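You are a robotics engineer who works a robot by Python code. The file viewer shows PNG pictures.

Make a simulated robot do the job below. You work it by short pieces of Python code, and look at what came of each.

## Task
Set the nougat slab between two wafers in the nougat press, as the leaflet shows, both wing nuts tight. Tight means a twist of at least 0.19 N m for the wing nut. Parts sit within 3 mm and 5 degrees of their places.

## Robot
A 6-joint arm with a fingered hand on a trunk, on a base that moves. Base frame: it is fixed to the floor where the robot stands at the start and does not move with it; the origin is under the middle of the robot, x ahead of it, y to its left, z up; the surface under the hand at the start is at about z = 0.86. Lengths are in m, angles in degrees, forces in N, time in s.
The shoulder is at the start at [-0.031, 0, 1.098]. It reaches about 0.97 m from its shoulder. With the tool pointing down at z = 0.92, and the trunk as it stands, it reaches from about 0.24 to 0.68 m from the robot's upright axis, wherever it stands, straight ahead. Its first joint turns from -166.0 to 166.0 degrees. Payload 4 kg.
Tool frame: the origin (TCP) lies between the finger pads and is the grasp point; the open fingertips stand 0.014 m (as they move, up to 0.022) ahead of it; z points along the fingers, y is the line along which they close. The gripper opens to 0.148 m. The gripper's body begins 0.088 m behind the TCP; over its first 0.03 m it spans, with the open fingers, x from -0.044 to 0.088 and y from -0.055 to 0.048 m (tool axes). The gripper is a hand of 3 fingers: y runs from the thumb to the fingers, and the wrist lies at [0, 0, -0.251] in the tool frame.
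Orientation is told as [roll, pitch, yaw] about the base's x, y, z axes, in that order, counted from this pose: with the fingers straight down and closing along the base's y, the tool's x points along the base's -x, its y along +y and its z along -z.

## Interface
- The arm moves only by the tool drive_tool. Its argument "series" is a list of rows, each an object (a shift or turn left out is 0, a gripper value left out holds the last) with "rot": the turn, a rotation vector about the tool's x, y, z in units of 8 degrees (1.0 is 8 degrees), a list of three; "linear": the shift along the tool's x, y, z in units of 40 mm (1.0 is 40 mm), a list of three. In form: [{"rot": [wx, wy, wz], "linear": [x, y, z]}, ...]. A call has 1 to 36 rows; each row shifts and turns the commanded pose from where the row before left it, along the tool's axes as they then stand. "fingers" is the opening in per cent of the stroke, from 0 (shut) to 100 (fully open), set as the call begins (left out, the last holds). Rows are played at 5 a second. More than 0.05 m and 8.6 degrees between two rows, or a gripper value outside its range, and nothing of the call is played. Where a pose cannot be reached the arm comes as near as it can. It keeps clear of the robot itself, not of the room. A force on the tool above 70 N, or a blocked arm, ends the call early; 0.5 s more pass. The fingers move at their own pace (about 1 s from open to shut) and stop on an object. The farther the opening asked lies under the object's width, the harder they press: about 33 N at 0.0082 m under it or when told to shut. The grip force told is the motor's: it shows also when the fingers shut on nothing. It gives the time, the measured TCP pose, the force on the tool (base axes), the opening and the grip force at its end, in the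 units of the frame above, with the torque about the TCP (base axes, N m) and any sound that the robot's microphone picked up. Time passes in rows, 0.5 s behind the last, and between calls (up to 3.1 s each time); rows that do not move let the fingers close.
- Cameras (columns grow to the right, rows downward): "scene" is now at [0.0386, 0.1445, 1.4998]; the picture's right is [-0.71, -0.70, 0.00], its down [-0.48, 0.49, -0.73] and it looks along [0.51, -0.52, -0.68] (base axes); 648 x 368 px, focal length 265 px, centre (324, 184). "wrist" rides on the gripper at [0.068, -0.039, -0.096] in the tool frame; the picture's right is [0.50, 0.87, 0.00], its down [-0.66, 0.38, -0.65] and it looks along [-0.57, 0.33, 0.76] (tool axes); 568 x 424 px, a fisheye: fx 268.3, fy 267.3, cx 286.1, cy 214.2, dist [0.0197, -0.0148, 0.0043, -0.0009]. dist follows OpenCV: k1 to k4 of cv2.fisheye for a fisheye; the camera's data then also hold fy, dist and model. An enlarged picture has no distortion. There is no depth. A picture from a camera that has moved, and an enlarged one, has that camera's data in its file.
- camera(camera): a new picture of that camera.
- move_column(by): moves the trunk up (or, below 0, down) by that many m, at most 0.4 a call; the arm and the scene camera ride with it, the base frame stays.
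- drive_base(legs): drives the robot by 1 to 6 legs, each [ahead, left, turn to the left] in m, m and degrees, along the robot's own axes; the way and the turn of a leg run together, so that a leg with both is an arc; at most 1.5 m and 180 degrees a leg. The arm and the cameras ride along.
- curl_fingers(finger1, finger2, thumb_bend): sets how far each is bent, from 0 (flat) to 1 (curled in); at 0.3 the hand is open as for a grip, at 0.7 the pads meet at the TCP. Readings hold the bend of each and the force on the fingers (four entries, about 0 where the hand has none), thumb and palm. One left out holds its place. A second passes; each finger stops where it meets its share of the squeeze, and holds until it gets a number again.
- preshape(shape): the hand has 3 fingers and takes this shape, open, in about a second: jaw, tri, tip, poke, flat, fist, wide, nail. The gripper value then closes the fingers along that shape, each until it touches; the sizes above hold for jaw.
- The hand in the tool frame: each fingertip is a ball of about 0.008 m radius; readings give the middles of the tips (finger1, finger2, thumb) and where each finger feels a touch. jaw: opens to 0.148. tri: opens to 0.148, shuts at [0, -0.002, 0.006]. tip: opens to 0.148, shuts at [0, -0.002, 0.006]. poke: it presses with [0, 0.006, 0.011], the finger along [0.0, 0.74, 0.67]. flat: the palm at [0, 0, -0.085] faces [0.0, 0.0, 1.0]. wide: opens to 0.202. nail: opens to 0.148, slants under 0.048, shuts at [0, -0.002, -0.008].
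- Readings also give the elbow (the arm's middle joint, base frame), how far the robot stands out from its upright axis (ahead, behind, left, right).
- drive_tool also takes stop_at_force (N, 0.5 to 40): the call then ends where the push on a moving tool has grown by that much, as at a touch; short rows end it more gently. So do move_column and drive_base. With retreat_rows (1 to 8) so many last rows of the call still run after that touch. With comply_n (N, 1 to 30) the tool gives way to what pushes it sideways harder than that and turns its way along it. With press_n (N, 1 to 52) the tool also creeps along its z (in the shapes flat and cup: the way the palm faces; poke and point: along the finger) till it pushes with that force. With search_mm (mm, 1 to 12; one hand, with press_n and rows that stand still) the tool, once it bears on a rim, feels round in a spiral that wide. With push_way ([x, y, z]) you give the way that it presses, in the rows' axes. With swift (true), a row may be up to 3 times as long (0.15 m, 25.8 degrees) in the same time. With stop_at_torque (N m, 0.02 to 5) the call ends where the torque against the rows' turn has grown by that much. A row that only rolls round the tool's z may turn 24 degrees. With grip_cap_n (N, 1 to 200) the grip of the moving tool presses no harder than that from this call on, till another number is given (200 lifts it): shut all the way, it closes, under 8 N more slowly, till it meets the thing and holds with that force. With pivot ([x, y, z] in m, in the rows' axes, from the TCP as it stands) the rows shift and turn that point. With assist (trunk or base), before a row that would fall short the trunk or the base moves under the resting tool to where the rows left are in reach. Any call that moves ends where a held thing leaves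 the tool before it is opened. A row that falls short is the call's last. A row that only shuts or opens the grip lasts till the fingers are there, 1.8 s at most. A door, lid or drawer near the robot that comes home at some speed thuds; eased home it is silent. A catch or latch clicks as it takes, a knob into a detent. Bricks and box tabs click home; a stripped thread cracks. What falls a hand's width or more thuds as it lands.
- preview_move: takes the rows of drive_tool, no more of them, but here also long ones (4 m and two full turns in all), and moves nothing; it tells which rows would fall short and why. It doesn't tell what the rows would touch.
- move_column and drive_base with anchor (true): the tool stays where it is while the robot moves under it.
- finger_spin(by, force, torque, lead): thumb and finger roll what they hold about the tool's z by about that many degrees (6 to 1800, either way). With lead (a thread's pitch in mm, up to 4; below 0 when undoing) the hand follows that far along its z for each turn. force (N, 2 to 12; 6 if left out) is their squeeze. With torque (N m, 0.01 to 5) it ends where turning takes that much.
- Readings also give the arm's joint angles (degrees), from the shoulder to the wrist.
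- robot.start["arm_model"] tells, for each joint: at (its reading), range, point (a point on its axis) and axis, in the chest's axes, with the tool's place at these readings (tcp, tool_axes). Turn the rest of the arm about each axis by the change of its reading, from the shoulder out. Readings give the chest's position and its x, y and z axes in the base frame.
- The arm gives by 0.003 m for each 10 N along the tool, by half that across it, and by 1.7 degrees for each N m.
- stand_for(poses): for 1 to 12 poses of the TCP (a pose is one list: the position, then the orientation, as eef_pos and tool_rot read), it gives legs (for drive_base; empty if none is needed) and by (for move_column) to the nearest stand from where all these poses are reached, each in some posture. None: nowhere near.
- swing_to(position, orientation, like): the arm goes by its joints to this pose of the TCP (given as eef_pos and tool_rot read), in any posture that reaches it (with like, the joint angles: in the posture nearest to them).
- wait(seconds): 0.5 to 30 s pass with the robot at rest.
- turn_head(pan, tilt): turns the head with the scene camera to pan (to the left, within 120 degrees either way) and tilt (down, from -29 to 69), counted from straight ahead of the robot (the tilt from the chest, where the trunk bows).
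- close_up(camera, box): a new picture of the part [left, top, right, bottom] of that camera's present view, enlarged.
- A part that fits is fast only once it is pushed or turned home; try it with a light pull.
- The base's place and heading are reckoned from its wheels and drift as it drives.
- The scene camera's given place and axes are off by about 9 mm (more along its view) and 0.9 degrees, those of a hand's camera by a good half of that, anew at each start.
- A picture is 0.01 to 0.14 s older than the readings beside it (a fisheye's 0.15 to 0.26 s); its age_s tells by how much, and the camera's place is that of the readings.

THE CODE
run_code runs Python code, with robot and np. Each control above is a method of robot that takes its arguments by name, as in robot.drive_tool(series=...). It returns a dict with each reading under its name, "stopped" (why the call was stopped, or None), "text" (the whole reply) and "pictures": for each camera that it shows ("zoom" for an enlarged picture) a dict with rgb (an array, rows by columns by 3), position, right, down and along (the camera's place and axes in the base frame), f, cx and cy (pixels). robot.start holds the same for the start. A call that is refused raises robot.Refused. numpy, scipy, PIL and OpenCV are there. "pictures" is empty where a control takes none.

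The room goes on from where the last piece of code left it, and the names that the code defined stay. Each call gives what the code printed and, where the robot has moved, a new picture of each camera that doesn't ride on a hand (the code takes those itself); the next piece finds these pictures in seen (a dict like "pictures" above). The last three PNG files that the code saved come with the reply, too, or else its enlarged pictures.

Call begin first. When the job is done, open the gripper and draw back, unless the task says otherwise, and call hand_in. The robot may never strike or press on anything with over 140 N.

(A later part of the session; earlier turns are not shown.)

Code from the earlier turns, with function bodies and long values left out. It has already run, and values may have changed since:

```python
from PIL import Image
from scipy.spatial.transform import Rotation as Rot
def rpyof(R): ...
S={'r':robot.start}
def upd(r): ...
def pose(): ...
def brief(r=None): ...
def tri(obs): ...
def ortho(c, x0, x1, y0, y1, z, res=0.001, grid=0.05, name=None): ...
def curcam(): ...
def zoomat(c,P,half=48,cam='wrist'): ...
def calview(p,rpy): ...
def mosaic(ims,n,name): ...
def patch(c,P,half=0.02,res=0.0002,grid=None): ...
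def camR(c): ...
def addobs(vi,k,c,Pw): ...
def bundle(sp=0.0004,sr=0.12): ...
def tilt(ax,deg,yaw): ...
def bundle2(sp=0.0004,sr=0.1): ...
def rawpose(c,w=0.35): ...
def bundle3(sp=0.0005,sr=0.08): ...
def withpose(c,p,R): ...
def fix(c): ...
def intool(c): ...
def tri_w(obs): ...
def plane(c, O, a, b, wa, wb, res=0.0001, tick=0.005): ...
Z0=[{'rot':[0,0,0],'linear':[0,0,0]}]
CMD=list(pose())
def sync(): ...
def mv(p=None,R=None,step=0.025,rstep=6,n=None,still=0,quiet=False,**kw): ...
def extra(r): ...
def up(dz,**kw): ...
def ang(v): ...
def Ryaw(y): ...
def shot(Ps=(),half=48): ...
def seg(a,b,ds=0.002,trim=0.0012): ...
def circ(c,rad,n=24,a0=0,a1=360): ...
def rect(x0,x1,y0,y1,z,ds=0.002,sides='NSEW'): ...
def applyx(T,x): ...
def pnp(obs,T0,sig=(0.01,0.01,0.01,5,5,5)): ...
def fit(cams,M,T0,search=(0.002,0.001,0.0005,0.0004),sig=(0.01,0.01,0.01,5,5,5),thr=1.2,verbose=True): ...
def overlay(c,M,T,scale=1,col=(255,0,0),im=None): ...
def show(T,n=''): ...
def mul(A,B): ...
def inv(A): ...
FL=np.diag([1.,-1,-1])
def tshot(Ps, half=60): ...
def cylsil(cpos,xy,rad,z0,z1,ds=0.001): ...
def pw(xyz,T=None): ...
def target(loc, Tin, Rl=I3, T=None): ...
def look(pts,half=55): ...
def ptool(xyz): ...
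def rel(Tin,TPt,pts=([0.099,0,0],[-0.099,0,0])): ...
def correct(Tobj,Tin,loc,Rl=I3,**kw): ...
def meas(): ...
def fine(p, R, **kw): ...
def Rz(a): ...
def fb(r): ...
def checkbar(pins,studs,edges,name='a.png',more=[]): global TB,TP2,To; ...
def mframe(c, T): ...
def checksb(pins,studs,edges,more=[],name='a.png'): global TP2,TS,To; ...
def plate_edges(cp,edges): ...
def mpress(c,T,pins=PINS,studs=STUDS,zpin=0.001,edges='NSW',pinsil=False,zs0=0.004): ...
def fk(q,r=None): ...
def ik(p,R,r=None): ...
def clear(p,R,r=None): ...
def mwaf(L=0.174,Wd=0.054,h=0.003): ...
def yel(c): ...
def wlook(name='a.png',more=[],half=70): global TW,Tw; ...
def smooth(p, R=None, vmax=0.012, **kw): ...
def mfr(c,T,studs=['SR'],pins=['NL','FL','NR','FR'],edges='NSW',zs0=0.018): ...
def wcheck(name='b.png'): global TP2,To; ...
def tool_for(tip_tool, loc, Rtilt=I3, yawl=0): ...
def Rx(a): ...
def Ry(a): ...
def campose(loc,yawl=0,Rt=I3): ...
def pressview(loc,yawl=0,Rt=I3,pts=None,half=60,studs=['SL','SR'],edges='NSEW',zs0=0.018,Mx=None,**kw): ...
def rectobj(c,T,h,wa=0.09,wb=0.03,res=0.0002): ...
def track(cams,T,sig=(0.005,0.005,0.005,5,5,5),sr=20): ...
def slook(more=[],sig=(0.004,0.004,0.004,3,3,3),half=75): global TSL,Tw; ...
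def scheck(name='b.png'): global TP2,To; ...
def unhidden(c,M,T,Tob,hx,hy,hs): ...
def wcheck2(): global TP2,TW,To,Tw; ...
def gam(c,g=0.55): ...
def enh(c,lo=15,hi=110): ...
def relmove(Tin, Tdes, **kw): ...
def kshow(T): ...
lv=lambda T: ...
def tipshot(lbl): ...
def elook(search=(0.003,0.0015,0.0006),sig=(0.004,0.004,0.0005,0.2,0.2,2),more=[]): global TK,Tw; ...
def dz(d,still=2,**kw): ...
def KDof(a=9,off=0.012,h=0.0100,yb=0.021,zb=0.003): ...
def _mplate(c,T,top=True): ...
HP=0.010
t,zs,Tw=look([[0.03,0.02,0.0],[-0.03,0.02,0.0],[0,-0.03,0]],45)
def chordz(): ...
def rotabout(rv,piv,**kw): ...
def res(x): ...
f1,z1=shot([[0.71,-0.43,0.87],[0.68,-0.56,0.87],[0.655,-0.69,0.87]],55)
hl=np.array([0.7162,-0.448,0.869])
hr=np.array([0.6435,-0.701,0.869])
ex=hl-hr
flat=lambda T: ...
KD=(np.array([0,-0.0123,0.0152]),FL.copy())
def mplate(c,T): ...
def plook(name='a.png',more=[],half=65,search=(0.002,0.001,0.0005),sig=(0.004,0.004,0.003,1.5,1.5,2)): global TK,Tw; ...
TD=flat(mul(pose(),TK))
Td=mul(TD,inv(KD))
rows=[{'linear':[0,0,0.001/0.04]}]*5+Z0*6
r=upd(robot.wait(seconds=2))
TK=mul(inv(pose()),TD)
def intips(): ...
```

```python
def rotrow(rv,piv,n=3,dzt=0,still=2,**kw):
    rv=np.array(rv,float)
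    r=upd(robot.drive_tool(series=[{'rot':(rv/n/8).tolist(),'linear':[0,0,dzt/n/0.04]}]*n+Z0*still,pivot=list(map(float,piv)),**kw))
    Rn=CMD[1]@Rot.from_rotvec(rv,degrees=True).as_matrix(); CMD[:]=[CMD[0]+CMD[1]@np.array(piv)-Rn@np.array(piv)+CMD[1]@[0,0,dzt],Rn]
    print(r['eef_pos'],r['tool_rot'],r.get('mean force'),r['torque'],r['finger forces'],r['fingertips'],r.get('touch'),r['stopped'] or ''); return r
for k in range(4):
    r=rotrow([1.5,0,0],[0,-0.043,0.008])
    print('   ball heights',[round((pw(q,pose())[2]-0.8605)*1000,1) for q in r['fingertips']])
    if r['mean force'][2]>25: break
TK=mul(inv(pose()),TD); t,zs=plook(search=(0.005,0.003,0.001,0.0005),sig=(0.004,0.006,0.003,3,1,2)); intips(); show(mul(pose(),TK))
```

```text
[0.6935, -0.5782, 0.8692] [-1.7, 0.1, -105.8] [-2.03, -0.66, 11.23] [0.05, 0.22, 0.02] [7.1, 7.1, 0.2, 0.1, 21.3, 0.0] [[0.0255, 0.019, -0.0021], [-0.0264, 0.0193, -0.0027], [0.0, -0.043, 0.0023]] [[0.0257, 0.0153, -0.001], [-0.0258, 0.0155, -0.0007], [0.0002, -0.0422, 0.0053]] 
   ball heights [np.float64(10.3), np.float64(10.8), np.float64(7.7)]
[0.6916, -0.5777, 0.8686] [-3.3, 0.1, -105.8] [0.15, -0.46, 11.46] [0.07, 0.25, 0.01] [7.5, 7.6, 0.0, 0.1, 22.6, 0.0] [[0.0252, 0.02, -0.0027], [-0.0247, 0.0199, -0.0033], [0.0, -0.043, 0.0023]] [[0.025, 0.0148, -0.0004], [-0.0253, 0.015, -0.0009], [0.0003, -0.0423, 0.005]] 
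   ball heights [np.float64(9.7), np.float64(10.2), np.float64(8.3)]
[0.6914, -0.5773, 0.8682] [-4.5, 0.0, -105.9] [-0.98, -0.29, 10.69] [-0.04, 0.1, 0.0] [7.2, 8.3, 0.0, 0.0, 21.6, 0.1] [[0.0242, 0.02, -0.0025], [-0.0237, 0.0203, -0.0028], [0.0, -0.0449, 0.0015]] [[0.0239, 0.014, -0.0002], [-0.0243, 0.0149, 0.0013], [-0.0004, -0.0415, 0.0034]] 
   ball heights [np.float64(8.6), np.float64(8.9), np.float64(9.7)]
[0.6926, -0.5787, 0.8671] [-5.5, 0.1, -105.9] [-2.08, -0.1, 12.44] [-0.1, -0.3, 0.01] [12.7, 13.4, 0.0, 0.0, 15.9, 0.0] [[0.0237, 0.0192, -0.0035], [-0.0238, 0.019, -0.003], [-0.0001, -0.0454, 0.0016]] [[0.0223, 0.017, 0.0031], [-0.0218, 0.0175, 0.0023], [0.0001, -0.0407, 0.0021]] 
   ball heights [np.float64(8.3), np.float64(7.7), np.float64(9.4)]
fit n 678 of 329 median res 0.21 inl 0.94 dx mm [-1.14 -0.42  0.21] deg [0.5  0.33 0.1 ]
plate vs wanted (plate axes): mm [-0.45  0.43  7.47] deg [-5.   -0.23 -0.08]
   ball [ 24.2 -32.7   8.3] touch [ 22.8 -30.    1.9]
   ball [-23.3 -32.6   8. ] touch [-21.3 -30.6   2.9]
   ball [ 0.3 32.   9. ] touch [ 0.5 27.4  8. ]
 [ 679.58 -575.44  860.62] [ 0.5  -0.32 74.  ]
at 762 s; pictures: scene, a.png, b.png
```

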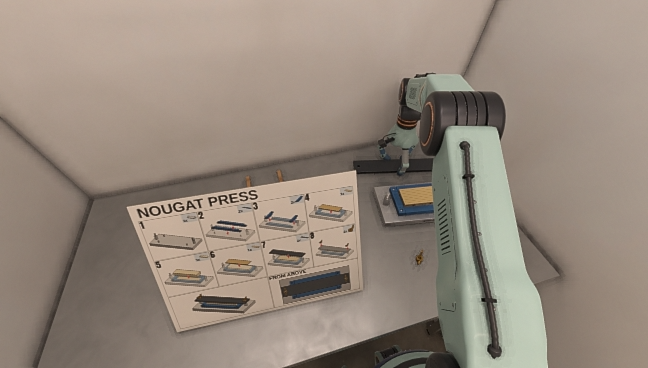

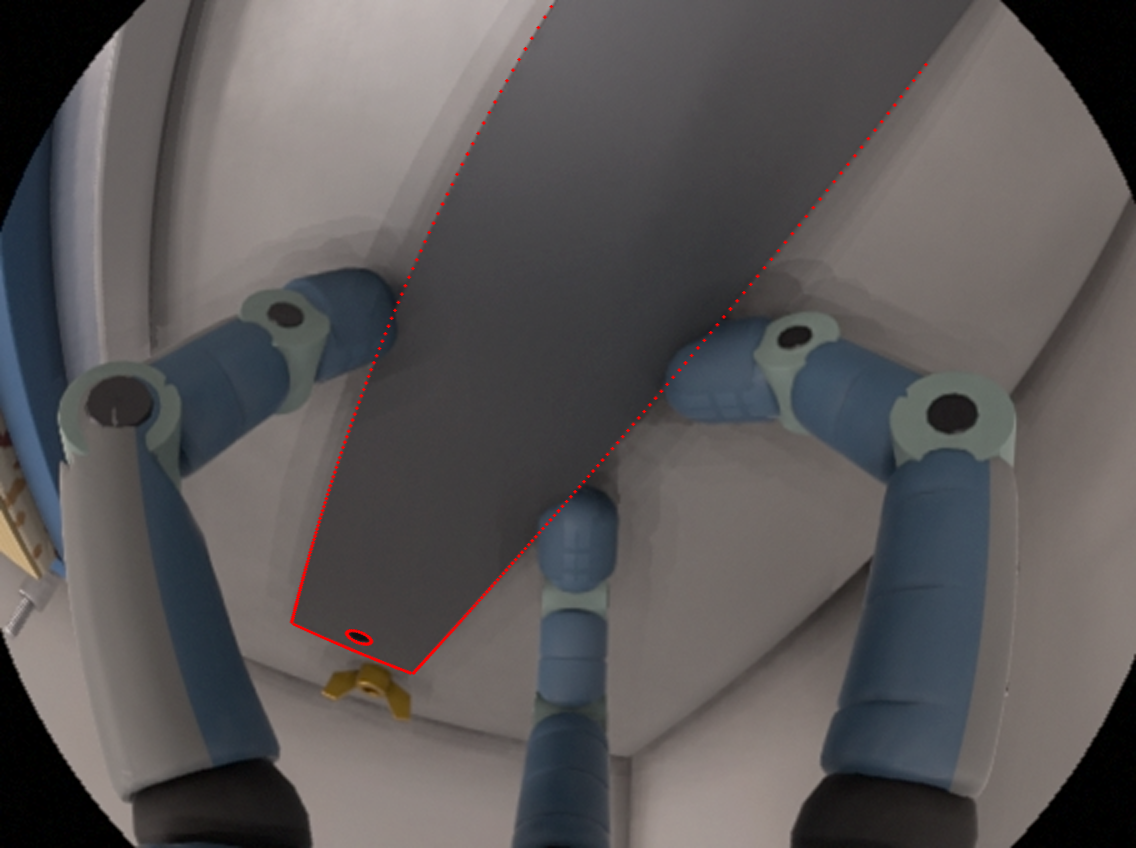

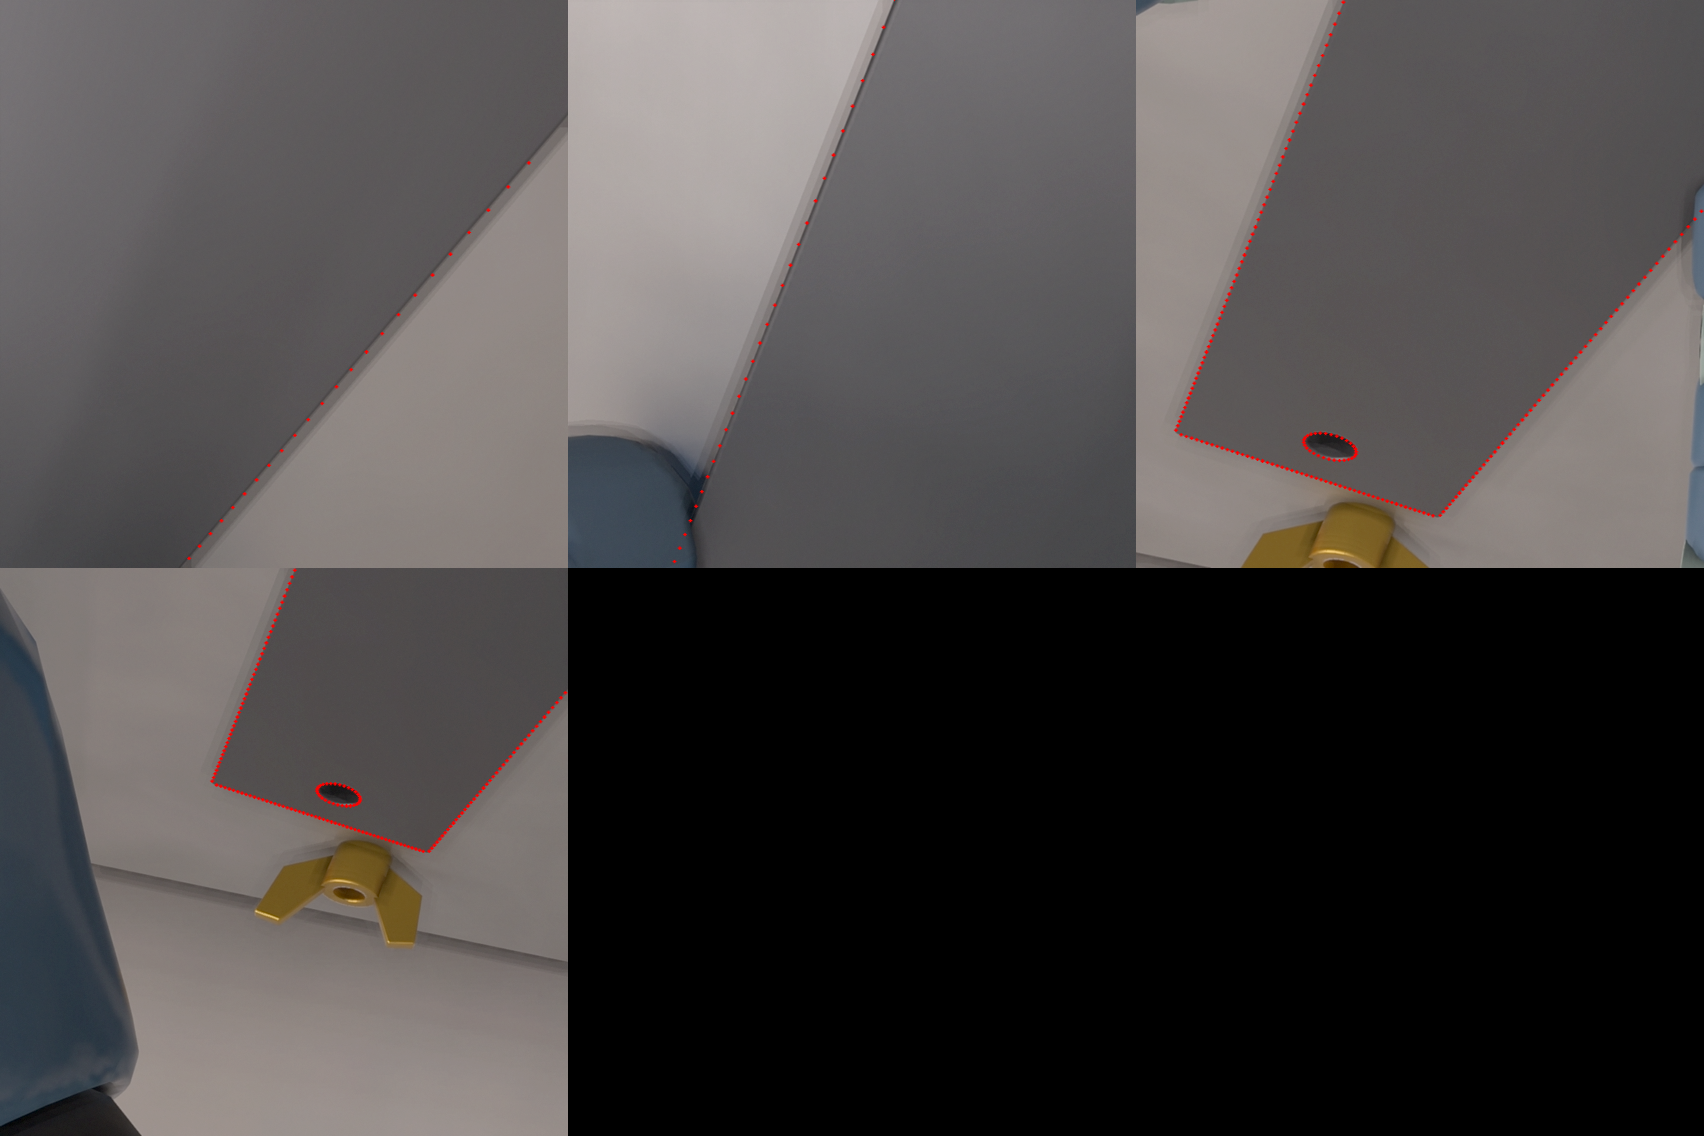

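```python
r=rotrow([-1.2,0,0],[0,0.019,0.005])
r=upd(robot.drive_tool(series=Z0*10,grip_cap_n=26)); fb(r); brief(r)
r=upd(robot.wait(seconds=3)); fb(r); brief(r); print(r.get('mean force'))
TK=mul(inv(pose()),TD); t,zs=plook(search=(0.005,0.003,0.001,0.0005),sig=(0.004,0.006,0.003,3,1,2)); intips(); show(mul(pose(),TK))
```

```text
[0.6924, -0.5781, 0.867] [-4.9, 0.2, -105.9] [-0.04, -0.73, 15.81] [-0.01, 0.18, -0.04] [7.8, 10.2, 0.1, 0.1, 21.7, 0.0] [[0.0244, 0.0201, -0.0037], [-0.0239, 0.0199, -0.0025], [0.0002, -0.0445, 0.0024]] [[0.023, 0.0147, 0.0017], [-0.0236, 0.0162, 0.0022], [-0.0007, -0.0434, 0.0044]] 
[0.64, 0.64, 0.4] [[0.0179, 0.0194, -0.0043], [-0.018, 0.019, -0.0035], [-0.0011, -0.0465, 0.0009]] [6.9, 7.0, 0.1, 0.0, 19.5, 0.0] [[0.0177, 0.014, 0.0003], [-0.0167, 0.0146, -0.0002], [-0.0016, -0.0436, 0.0053]]
t 765.4 pos [0.6917, -0.5776, 0.8668] rot [-5.5, 0.2, -105.9] F [-2.9, -0.5, 11.3] T [0.04, 0.29, 0.04] w 0.0374 ff 4.0 stop None
[0.62, 0.63, 0.41] [[0.0197, 0.0189, -0.004], [-0.0204, 0.0189, -0.0037], [-0.0011, -0.0465, 0.0009]] [7.7, 7.9, 0.1, 0.0, 18.8, 0.0] [[0.0194, 0.0159, 0.0011], [-0.0193, 0.0147, 0.0007], [-0.0015, -0.0431, 0.006]]
t 768.4 pos [0.6928, -0.5789, 0.8672] rot [-5.2, 0.2, -105.8] F [-1.7, 0.2, 13.1] T [0.05, 0.22, 0.03] w 0.0469 ff 2.9 stop None
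[-1.85, 0.03, 13.16]
fit n 680 of 329 median res 0.23 inl 0.94 dx mm [-1.39 -0.05 -1.22] deg [ 0.2   0.14 -0.04]
plate vs wanted (plate axes): mm [-0.55  0.34  8.85] deg [-5.    0.06 -0.04]
   ball [ 20.3 -32.3   7.6] touch [ 20.  -28.9   2.8]
   ball [-19.8 -32.3   7.2] touch [-18.7 -27.7   3.2]
   ball [-0.6 33.3  8.4] touch [-1.  30.3  3. ]
 [ 679.99 -575.83  862.02] [ 0.2  -0.14 74.17]
at 768 s; pictures: scene, a.png, b.png
```

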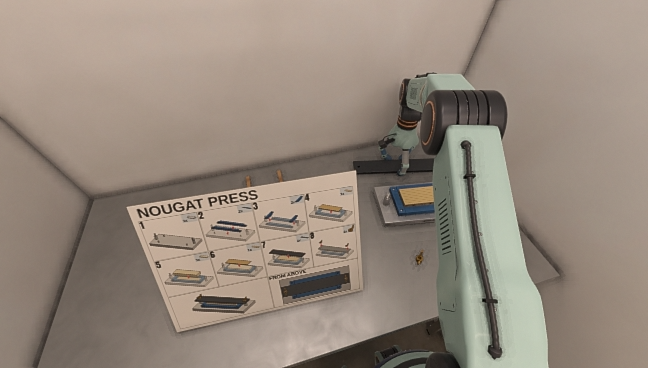

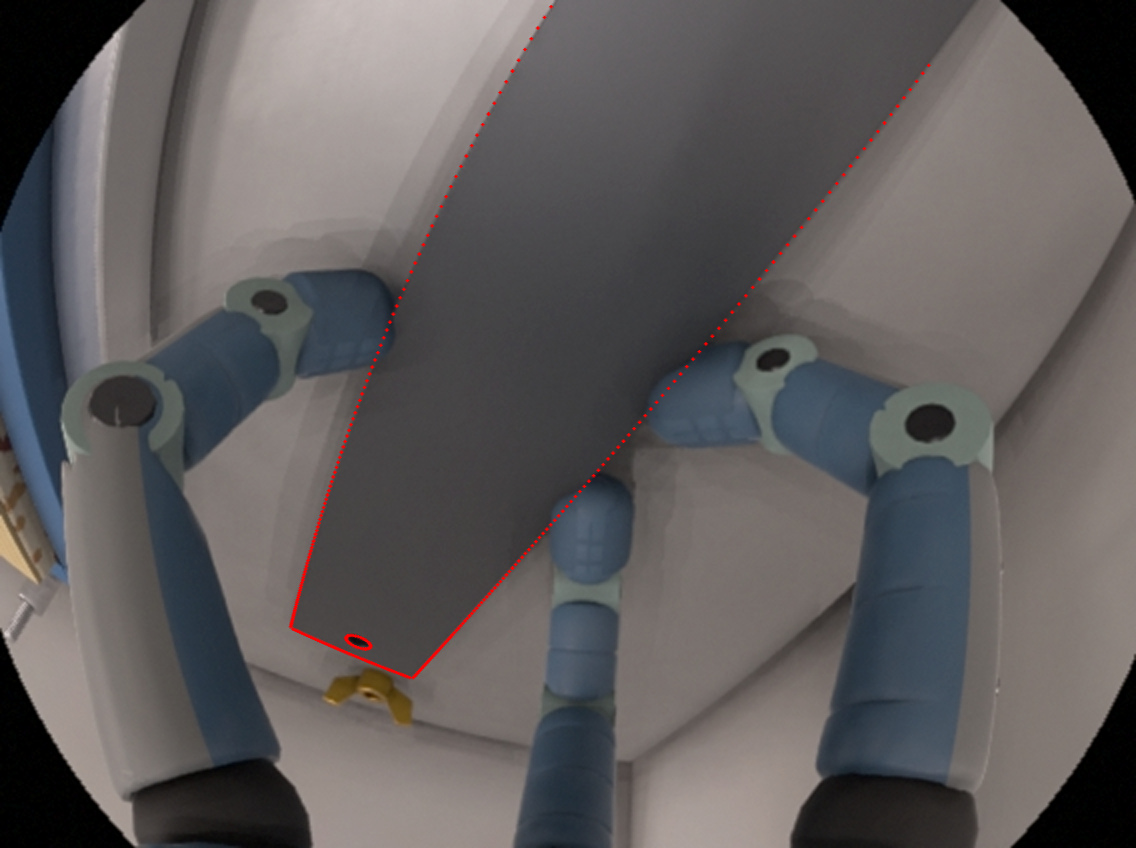

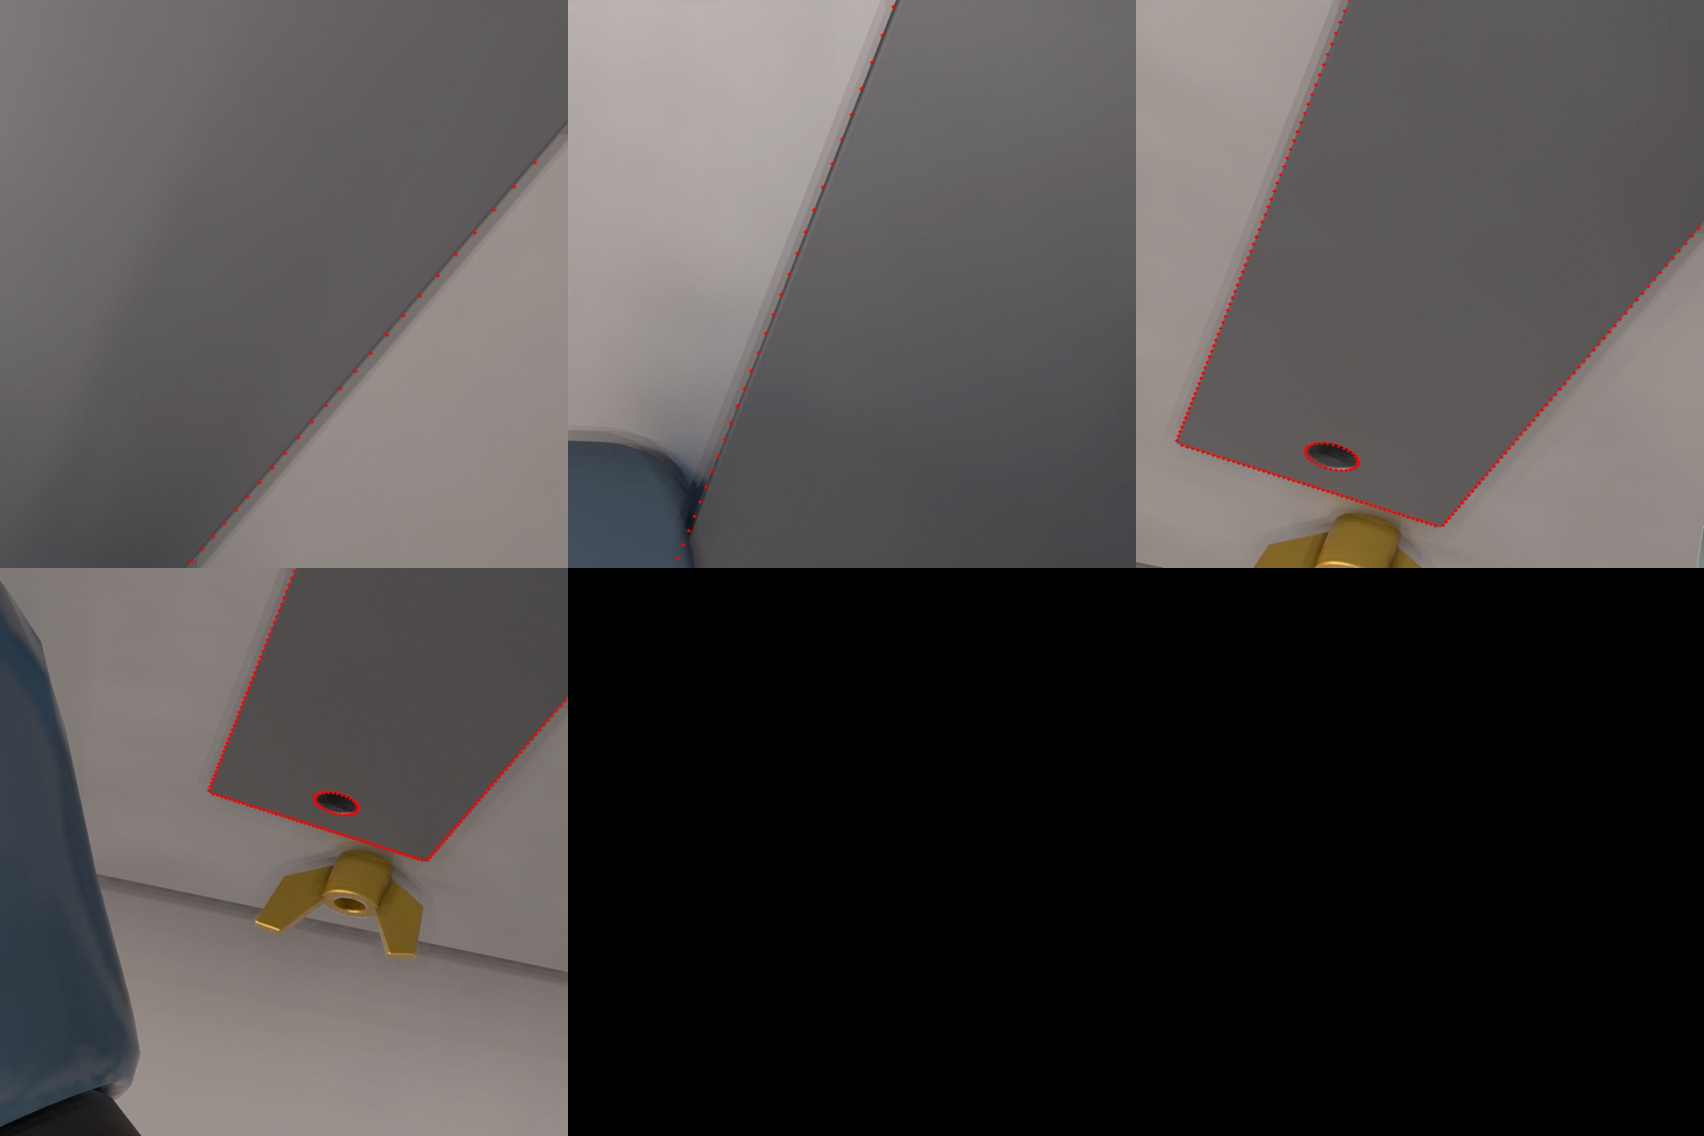

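```python
for k in range(9):
    r=dz(0.001); print('     w',r['width'],'ff',r['finger_force'])
    if r['stopped']: break
TK=fitK=TK; t,zs=plook(search=(0.004,0.002,0.001,0.0005),sig=(0.004,0.006,0.003,3,1,2)); intips(); show(mul(pose(),TK))
```

```text
[0.6917, -0.5781, 0.8675] [-1.75, -1.8, 10.43] [9.1, 9.1, 0.1, 0.0, 25.7, 0.0] [[0.0165, 0.0204, -0.0038], [-0.017, 0.0196, -0.0045], [-0.0005, -0.0449, -0.0003]] [[0.0161, 0.0139, 0.0004], [-0.0161, 0.0147, -0.0007], [0.0007, -0.042, 0.0042]] 
     w 0.0378 ff 7.4
[0.6916, -0.5778, 0.8663] [-1.27, 0.17, 10.49] [13.8, 13.7, 0.1, 0.0, 35.2, 0.0] [[0.0164, 0.0197, -0.005], [-0.0159, 0.0209, -0.005], [0.0005, -0.0445, 0.0014]] [[0.015, 0.0136, 0.0014], [-0.015, 0.0137, 0.0009], [-0.0001, -0.0409, 0.0025]] 
     w 0.039 ff 13.7
[0.692, -0.5772, 0.8672] [-1.26, -0.11, 8.56] [11.5, 11.7, 0.1, 0.0, 29.4, 0.0] [[0.0205, 0.0211, -0.0038], [-0.0202, 0.0202, -0.0038], [0.0, -0.0439, 0.0025]] [[0.0188, 0.0154, 0.0017], [-0.0186, 0.0148, 0.0014], [0.0002, -0.0412, 0.0041]] 
     w 0.0582 ff 25.4
[0.693, -0.5783, 0.8671] [-0.93, -0.01, 6.33] [7.3, 7.6, 0.1, 0.1, 17.4, 0.0] [[0.0232, 0.0207, -0.0023], [-0.0227, 0.0198, -0.0038], [0.0002, -0.0444, 0.0027]] [[0.0214, 0.0161, 0.0001], [-0.0217, 0.0156, 0.0009], [-0.0003, -0.0405, 0.0046]] 
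     w 0.0577 ff 19.9
[0.6906, -0.5781, 0.8671] [-0.69, -0.07, 5.02] [6.0, 5.9, 0.0, 0.0, 14.5, 0.1] [[0.0229, 0.0198, -0.0033], [-0.0211, 0.0202, -0.0034], [0.0002, -0.0444, 0.0027]] [[0.0211, 0.0166, 0.0], [-0.0215, 0.0152, 0.0002], [-0.0003, -0.0408, 0.005]] 
     w 0.0555 ff 6.6
[0.6904, -0.578, 0.867] [-0.16, -0.34, 2.58] [7.5, 7.5, 0.0, 0.0, 17.5, 0.1] [[0.017, 0.0196, -0.004], [-0.0158, 0.0199, -0.0047], [0.0002, -0.0444, 0.0027]] [[0.0163, 0.014, -0.0007], [-0.0166, 0.0146, -0.0009], [-0.0004, -0.0404, 0.0036]] 
     w 0.0362 ff 6.1
[0.6907, -0.5781, 0.8673] [-0.46, 0.54, 0.72] [13.8, 13.9, 0.1, 0.1, 28.3, 0.0] [[0.0152, 0.0197, -0.0047], [-0.0158, 0.0199, -0.0047], [-0.0002, -0.0435, 0.0023]] [[0.0144, 0.015, 0.0008], [-0.0156, 0.0141, 0.0015], [0.0005, -0.0403, 0.0026]] 
     w 0.0382 ff 12.0
[0.6918, -0.5782, 0.8686] [-0.68, 0.28, 0.07] [14.3, 14.4, 0.0, 0.0, 29.9, 0.0] [[0.0152, 0.0197, -0.0047], [-0.015, 0.0191, -0.0055], [-0.0002, -0.0435, 0.0023]] [[0.0136, 0.0146, 0.0024], [-0.014, 0.0148, 0.0018], [0.0004, -0.04, 0.0017]] 
     w 0.0398 ff 20.2
[0.6918, -0.5795, 0.8701] [0.09, 0.53, 0.39] [10.3, 10.3, 0.1, 0.0, 21.1, 0.0] [[0.0215, 0.0203, -0.003], [-0.0237, 0.02, -0.0023], [-0.0004, -0.044, 0.0032]] [[0.0218, 0.0146, 0.0032], [-0.0221, 0.0155, 0.0024], [0.0, -0.0389, 0.0032]] 
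     w 0.0592 ff 25.5
fit n 562 of 329 median res 0.25 inl 0.89 dx mm [-5.2   1.88  4.96] deg [-3.08 -0.07 -0.12]
plate vs wanted (plate axes): mm [-5.75 -1.54  3.89] deg [-8.07  0.12  0.08]
   ball [ 27.2 -32.8   9.9] touch [ 27.5 -26.3   4.5]
   ball [-18.  -32.3   9.1] touch [-16.4 -27.2   5.1]
   ball [ 5.4 31.8 12.7] touch [ 5.8 26.7 12. ]
 [ 679.05 -581.79  859.66] [-3.47 -0.18 74.18]
at 778 s; pictures: scene, a.png, b.png
```

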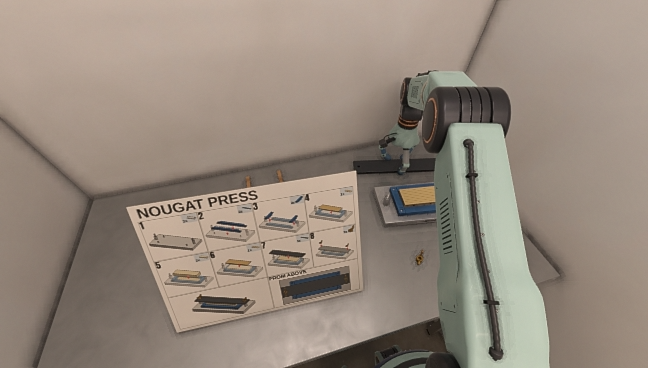

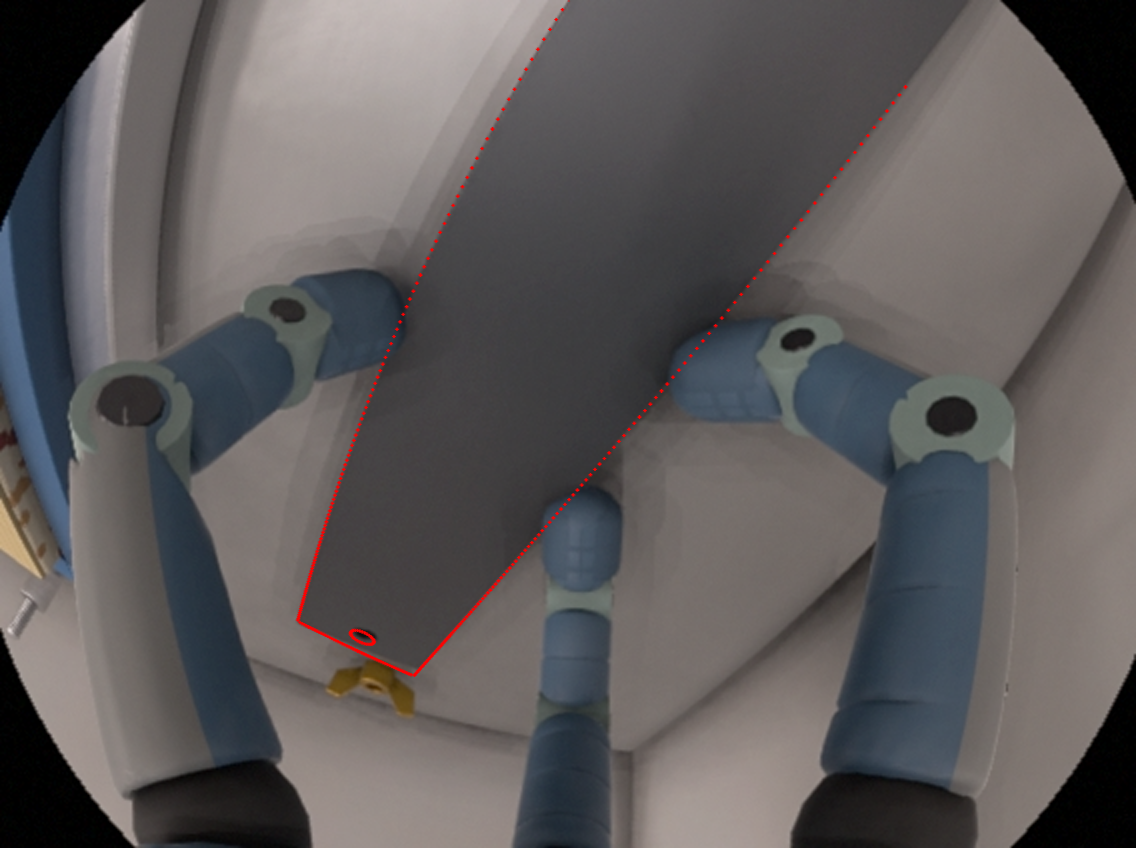

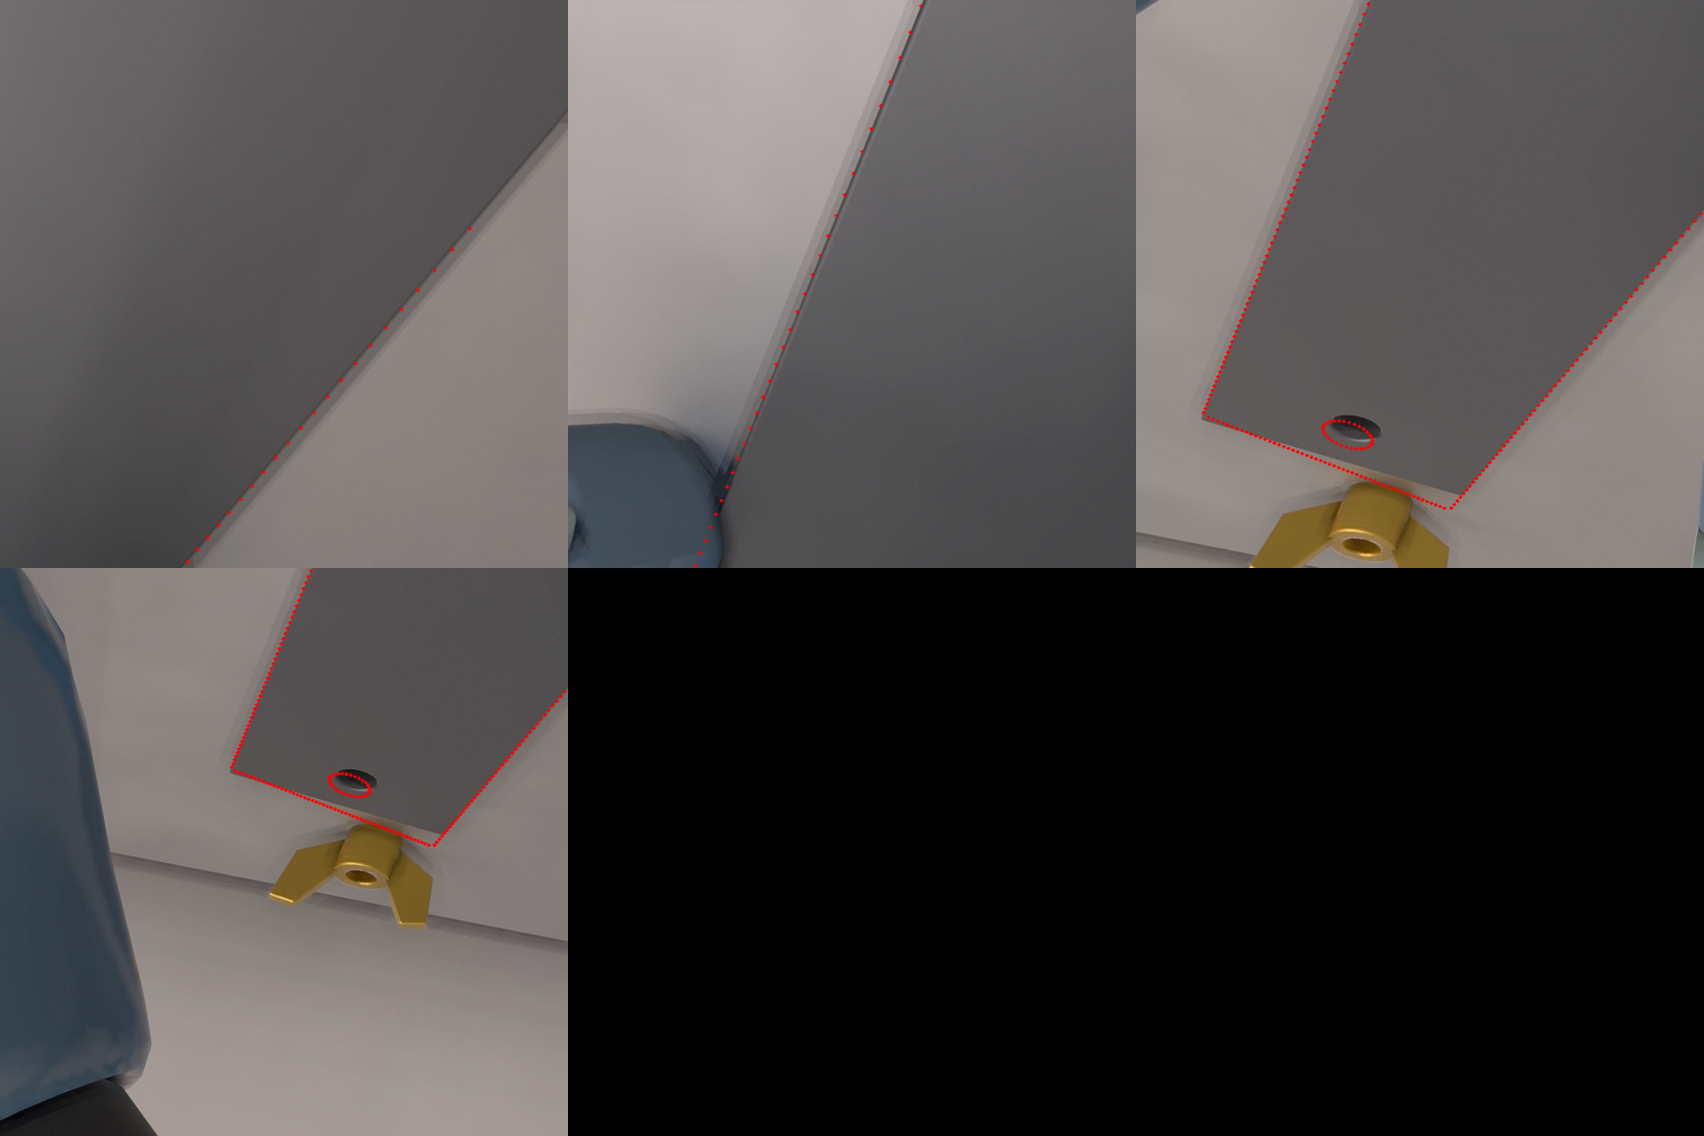

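```python
def st(r): print(r['eef_pos'],r['tool_rot'],r.get('mean force'),r['finger forces'],'w',r['width'],'ff',r['finger_force'],r['fingertips'],'h',[round(float(pw(q,pose())[2]-0.8605)*1000,1) for q in r['fingertips']],'dz',[None if c_ is None else round((c_[2]-q[2])*1000,1) for q,c_ in zip(r['fingertips'],r.get('touch') or [None]*3)],r['stopped'] or '')
def dz(d,still=2,**kw):
    r=upd(robot.drive_tool(series=[{'linear':(CMD[1].T@[0,0,d]/0.04).tolist()}]+Z0*still,**kw)); CMD[0]=CMD[0]+[0,0,d]; st(r); return r
r=dz(-0.002,grip_cap_n=12)
for k in range(7):
    r=dz(-0.001)
    if r['mean force'][2]>11: break
for k in range(4): st(upd(robot.wait(seconds=1)))
```

```text
[0.6921, -0.5789, 0.8689] [-4.7, 0.3, -105.8] [-0.68, 0.81, 2.56] [4.5, 4.4, 0.0, 0.0, 10.4, 0.0] w 0.058 ff 12.0 [[0.0251, 0.0208, -0.0027], [-0.0258, 0.0205, -0.0017], [-0.0004, -0.0439, 0.0019]] h [9.5, 8.3, 10.1] dz [1.1, -0.6, -0.2] 
[0.6921, -0.5788, 0.8688] [-4.8, 0.3, -105.8] [-0.71, 0.78, 4.13] [8.0, 8.0, 0.0, 0.0, 16.6, 0.0] w 0.0593 ff 12.3 [[0.0241, 0.0213, -0.0021], [-0.0236, 0.021, -0.003], [-0.0004, -0.0439, 0.0019]] h [8.7, 9.4, 10.1] dz [2.8, 4.0, 0.2] 
[0.6921, -0.5786, 0.8685] [-4.8, 0.3, -105.8] [-1.32, -1.33, 6.15] [8.1, 8.2, 0.0, 0.1, 17.0, 0.0] w 0.0594 ff 12.3 [[0.0241, 0.0213, -0.0021], [-0.0236, 0.021, -0.003], [-0.0004, -0.0439, 0.0019]] h [8.4, 9.1, 9.8] dz [2.9, 3.9, 0.4] 
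[0.6921, -0.5787, 0.8685] [-4.8, 0.3, -105.8] [-0.47, -0.17, 7.0] [8.1, 8.3, 0.1, 0.1, 16.9, 0.0] w 0.0593 ff 12.2 [[0.0241, 0.0213, -0.0021], [-0.0236, 0.021, -0.003], [-0.0004, -0.0439, 0.0019]] h [8.4, 9.1, 9.8] dz [2.9, 4.3, 0.1] 
[0.6908, -0.5782, 0.8677] [-4.8, 0.3, -105.8] [-0.89, -0.21, 8.6] [8.7, 8.8, 0.0, 0.0, 17.1, 0.0] w 0.0591 ff 11.9 [[0.0241, 0.0213, -0.0021], [-0.0235, 0.0211, -0.0032], [-0.0004, -0.0439, 0.0019]] h [7.6, 8.5, 9.0] dz [2.8, 3.9, 0.0] 
[0.6908, -0.5783, 0.8675] [-4.7, 0.3, -105.8] [-0.96, 0.24, 10.68] [9.6, 9.7, 0.0, 0.1, 17.5, 0.0] w 0.0592 ff 11.7 [[0.0239, 0.0216, -0.0032], [-0.0235, 0.0211, -0.0032], [-0.0004, -0.0439, 0.0019]] h [8.5, 8.3, 8.7] dz [5.1, 5.3, -0.1] 
[0.6911, -0.5784, 0.8672] [-4.8, 0.3, -105.8] [-2.34, 1.04, 12.55] [10.2, 10.1, 0.0, 0.0, 17.8, 0.0] w 0.0586 ff 11.8 [[0.024, 0.0203, -0.0035], [-0.0241, 0.0202, -0.0037], [-0.0004, -0.0439, 0.0019]] h [8.6, 8.6, 8.5] dz [5.7, 5.9, 0.5] 
[0.6911, -0.5784, 0.8672] [-4.8, 0.3, -105.8] [-2.22, 1.0, 12.78] [10.3, 10.0, 0.0, 0.0, 17.7, 0.0] w 0.0588 ff 11.8 [[0.024, 0.0203, -0.0035], [-0.0241, 0.0202, -0.0037], [-0.0004, -0.0439, 0.0019]] h [8.6, 8.6, 8.5] dz [5.3, 6.1, -1.5] 
[0.6911, -0.5784, 0.8672] [-4.8, 0.3, -105.8] [-2.35, 0.91, 12.69] [10.1, 10.1, 0.0, 0.1, 17.7, 0.0] w 0.0588 ff 12.1 [[0.024, 0.0203, -0.0035], [-0.0241, 0.0202, -0.0037], [-0.0004, -0.0439, 0.0019]] h [8.6, 8.6, 8.5] dz [5.4, 6.2, -0.1] 
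[0.6911, -0.5784, 0.8672] [-4.8, 0.3, -105.8] [-2.36, 0.83, 12.78] [10.1, 10.1, 0.0, 0.1, 17.7, 0.0] w 0.0588 ff 12.6 [[0.024, 0.0203, -0.0035], [-0.0241, 0.0202, -0.0037], [-0.0004, -0.0439, 0.0019]] h [8.6, 8.6, 8.5] dz [5.2, 5.7, -1.1] 
[0.6911, -0.5784, 0.8672] [-4.8, 0.3, -105.8] [-2.15, 0.94, 12.59] [10.2, 10.2, 0.1, 0.1, 17.7, 0.0] w 0.0588 ff 12.4 [[0.024, 0.0203, -0.0035], [-0.0241, 0.0202, -0.0037], [-0.0004, -0.0439, 0.0019]] h [8.6, 8.6, 8.5] dz [4.7, 5.0, -1.3]
at 788 s; pictures: scene
```

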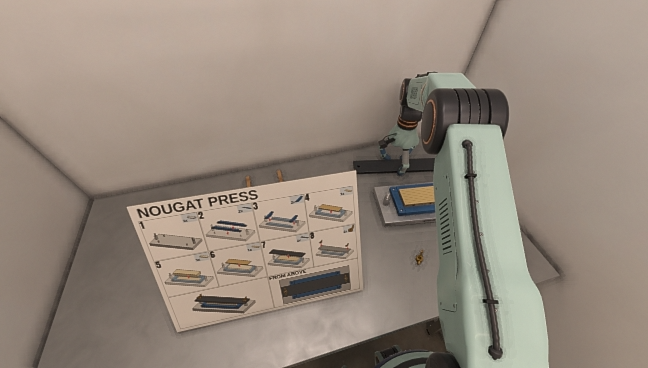

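```python
r=dz(0.002); r=dz(0.002)
for k in range(7):
    r=dz(0.001)
    if r['stopped'] or min(r['finger forces'][:2])<2: break
TK=(np.array([0,-0.012,0.0065]),FL@Rx(-5)); t,zs=plook(search=(0.003,0.002,0.001,0.0005),sig=(0.002,0.004,0.003,2,1,2)); intips(); show(mul(pose(),TK))
```

```text
[0.691, -0.5783, 0.8673] [-4.8, 0.3, -105.8] [-1.01, 0.08, 9.08] [9.7, 9.6, 0.1, 0.0, 16.8, 0.1] w 0.0586 ff 11.6 [[0.024, 0.0203, -0.0035], [-0.0241, 0.0202, -0.0037], [-0.0004, -0.0439, 0.0019]] h [8.7, 8.7, 8.6] dz [5.9, 5.1, -0.8] 
[0.6909, -0.5783, 0.8675] [-4.9, 0.3, -105.8] [-0.27, 0.36, 4.88] [8.7, 8.8, 0.0, 0.1, 16.3, 0.0] w 0.0587 ff 11.6 [[0.024, 0.0203, -0.0035], [-0.0241, 0.0202, -0.0037], [-0.0004, -0.0439, 0.0019]] h [8.9, 8.8, 8.9] dz [4.4, 4.4, -0.6] 
[0.691, -0.5784, 0.8677] [-4.9, 0.3, -105.8] [-1.33, 0.38, 2.92] [7.7, 7.9, 0.0, 0.0, 16.4, 0.1] w 0.0587 ff 12.0 [[0.0239, 0.0191, -0.0023], [-0.0241, 0.0202, -0.0037], [-0.0004, -0.0439, 0.0019]] h [8.0, 9.0, 9.1] dz [3.6, 5.2, 0.3] 
[0.6909, -0.5783, 0.8679] [-4.9, 0.3, -105.8] [-0.18, 0.04, 0.54] [7.5, 7.6, 0.1, 0.0, 15.5, 0.1] w 0.0589 ff 11.9 [[0.0239, 0.0191, -0.0023], [-0.0241, 0.0202, -0.0037], [-0.0004, -0.0439, 0.0019]] h [8.2, 9.2, 9.3] dz [3.2, 4.4, -0.2] 
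[0.6909, -0.5783, 0.8679] [-4.9, 0.3, -105.8] [-0.36, -0.19, 0.42] [7.5, 7.5, 0.0, 0.1, 15.3, 0.1] w 0.0589 ff 11.8 [[0.0239, 0.0191, -0.0023], [-0.0241, 0.0202, -0.0037], [-0.0004, -0.0439, 0.0019]] h [8.2, 9.2, 9.3] dz [3.4, 4.2, -0.1] 
[0.6917, -0.5789, 0.8693] [-4.9, 0.3, -105.8] [-0.04, -0.1, -0.35] [7.0, 7.3, 0.0, 0.0, 14.0, 0.0] w 0.0594 ff 12.1 [[0.0239, 0.0191, -0.0023], [-0.023, 0.0195, -0.0021], [-0.0004, -0.0439, 0.0019]] h [9.6, 9.1, 10.7] dz [3.6, 3.7, 1.3] 
[0.6921, -0.5795, 0.8697] [-4.7, 0.3, -105.7] [0.01, 0.18, -2.33] [6.9, 7.0, 0.1, 0.0, 12.8, 0.1] w 0.0593 ff 12.2 [[0.0239, 0.0191, -0.0023], [-0.023, 0.0195, -0.0021], [-0.0004, -0.0439, 0.0019]] h [10.1, 9.6, 10.9] dz [4.3, 3.8, 1.9] 
[0.6906, -0.5779, 0.8738] [-5.1, 0.3, -105.8] [0.79, -0.45, 1.96] [6.3, 6.3, 0.0, 0.0, 15.1, 0.0] w 0.0561 ff 12.0 [[0.0216, 0.0195, -0.0037], [-0.0218, 0.0194, -0.0038], [-0.0002, -0.0406, -0.0002]] h [15.4, 15.2, 17.1] dz [6.8, 6.9, 8.4] 
[0.6906, -0.5779, 0.8743] [-5.0, 0.2, -105.8] [0.39, 0.09, 0.02] [3.3, 3.4, 0.1, 0.1, 9.2, 0.0] w 0.0553 ff 4.7 [[0.0229, 0.019, -0.0044], [-0.0226, 0.0187, -0.0032], [-0.0002, -0.0406, -0.0002]] h [16.6, 15.3, 17.5] dz [8.7, 7.3, 8.4] 
fit n 371 of 329 median res 0.25 inl 0.88 dx mm [ 1.18 -0.53  4.13] deg [-4.75 -1.52 -0.21]
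plate vs wanted (plate axes): mm [1.18 0.23 4.57] deg [-9.75  1.51  0.28]
   ball [ 21.2 -33.8  10. ] touch [ 20.4 -26.4   2.4]
   ball [-24.2 -33.    7.7] touch [-23.3 -26.2   1.5]
   ball [-1.6 25.8 15.4] touch [-1.3 27.2  7.1]
 [ 678.03 -573.08  864.81] [-4.75  1.31 74.48]
at 795 s; pictures: scene, a.png, b.png
```

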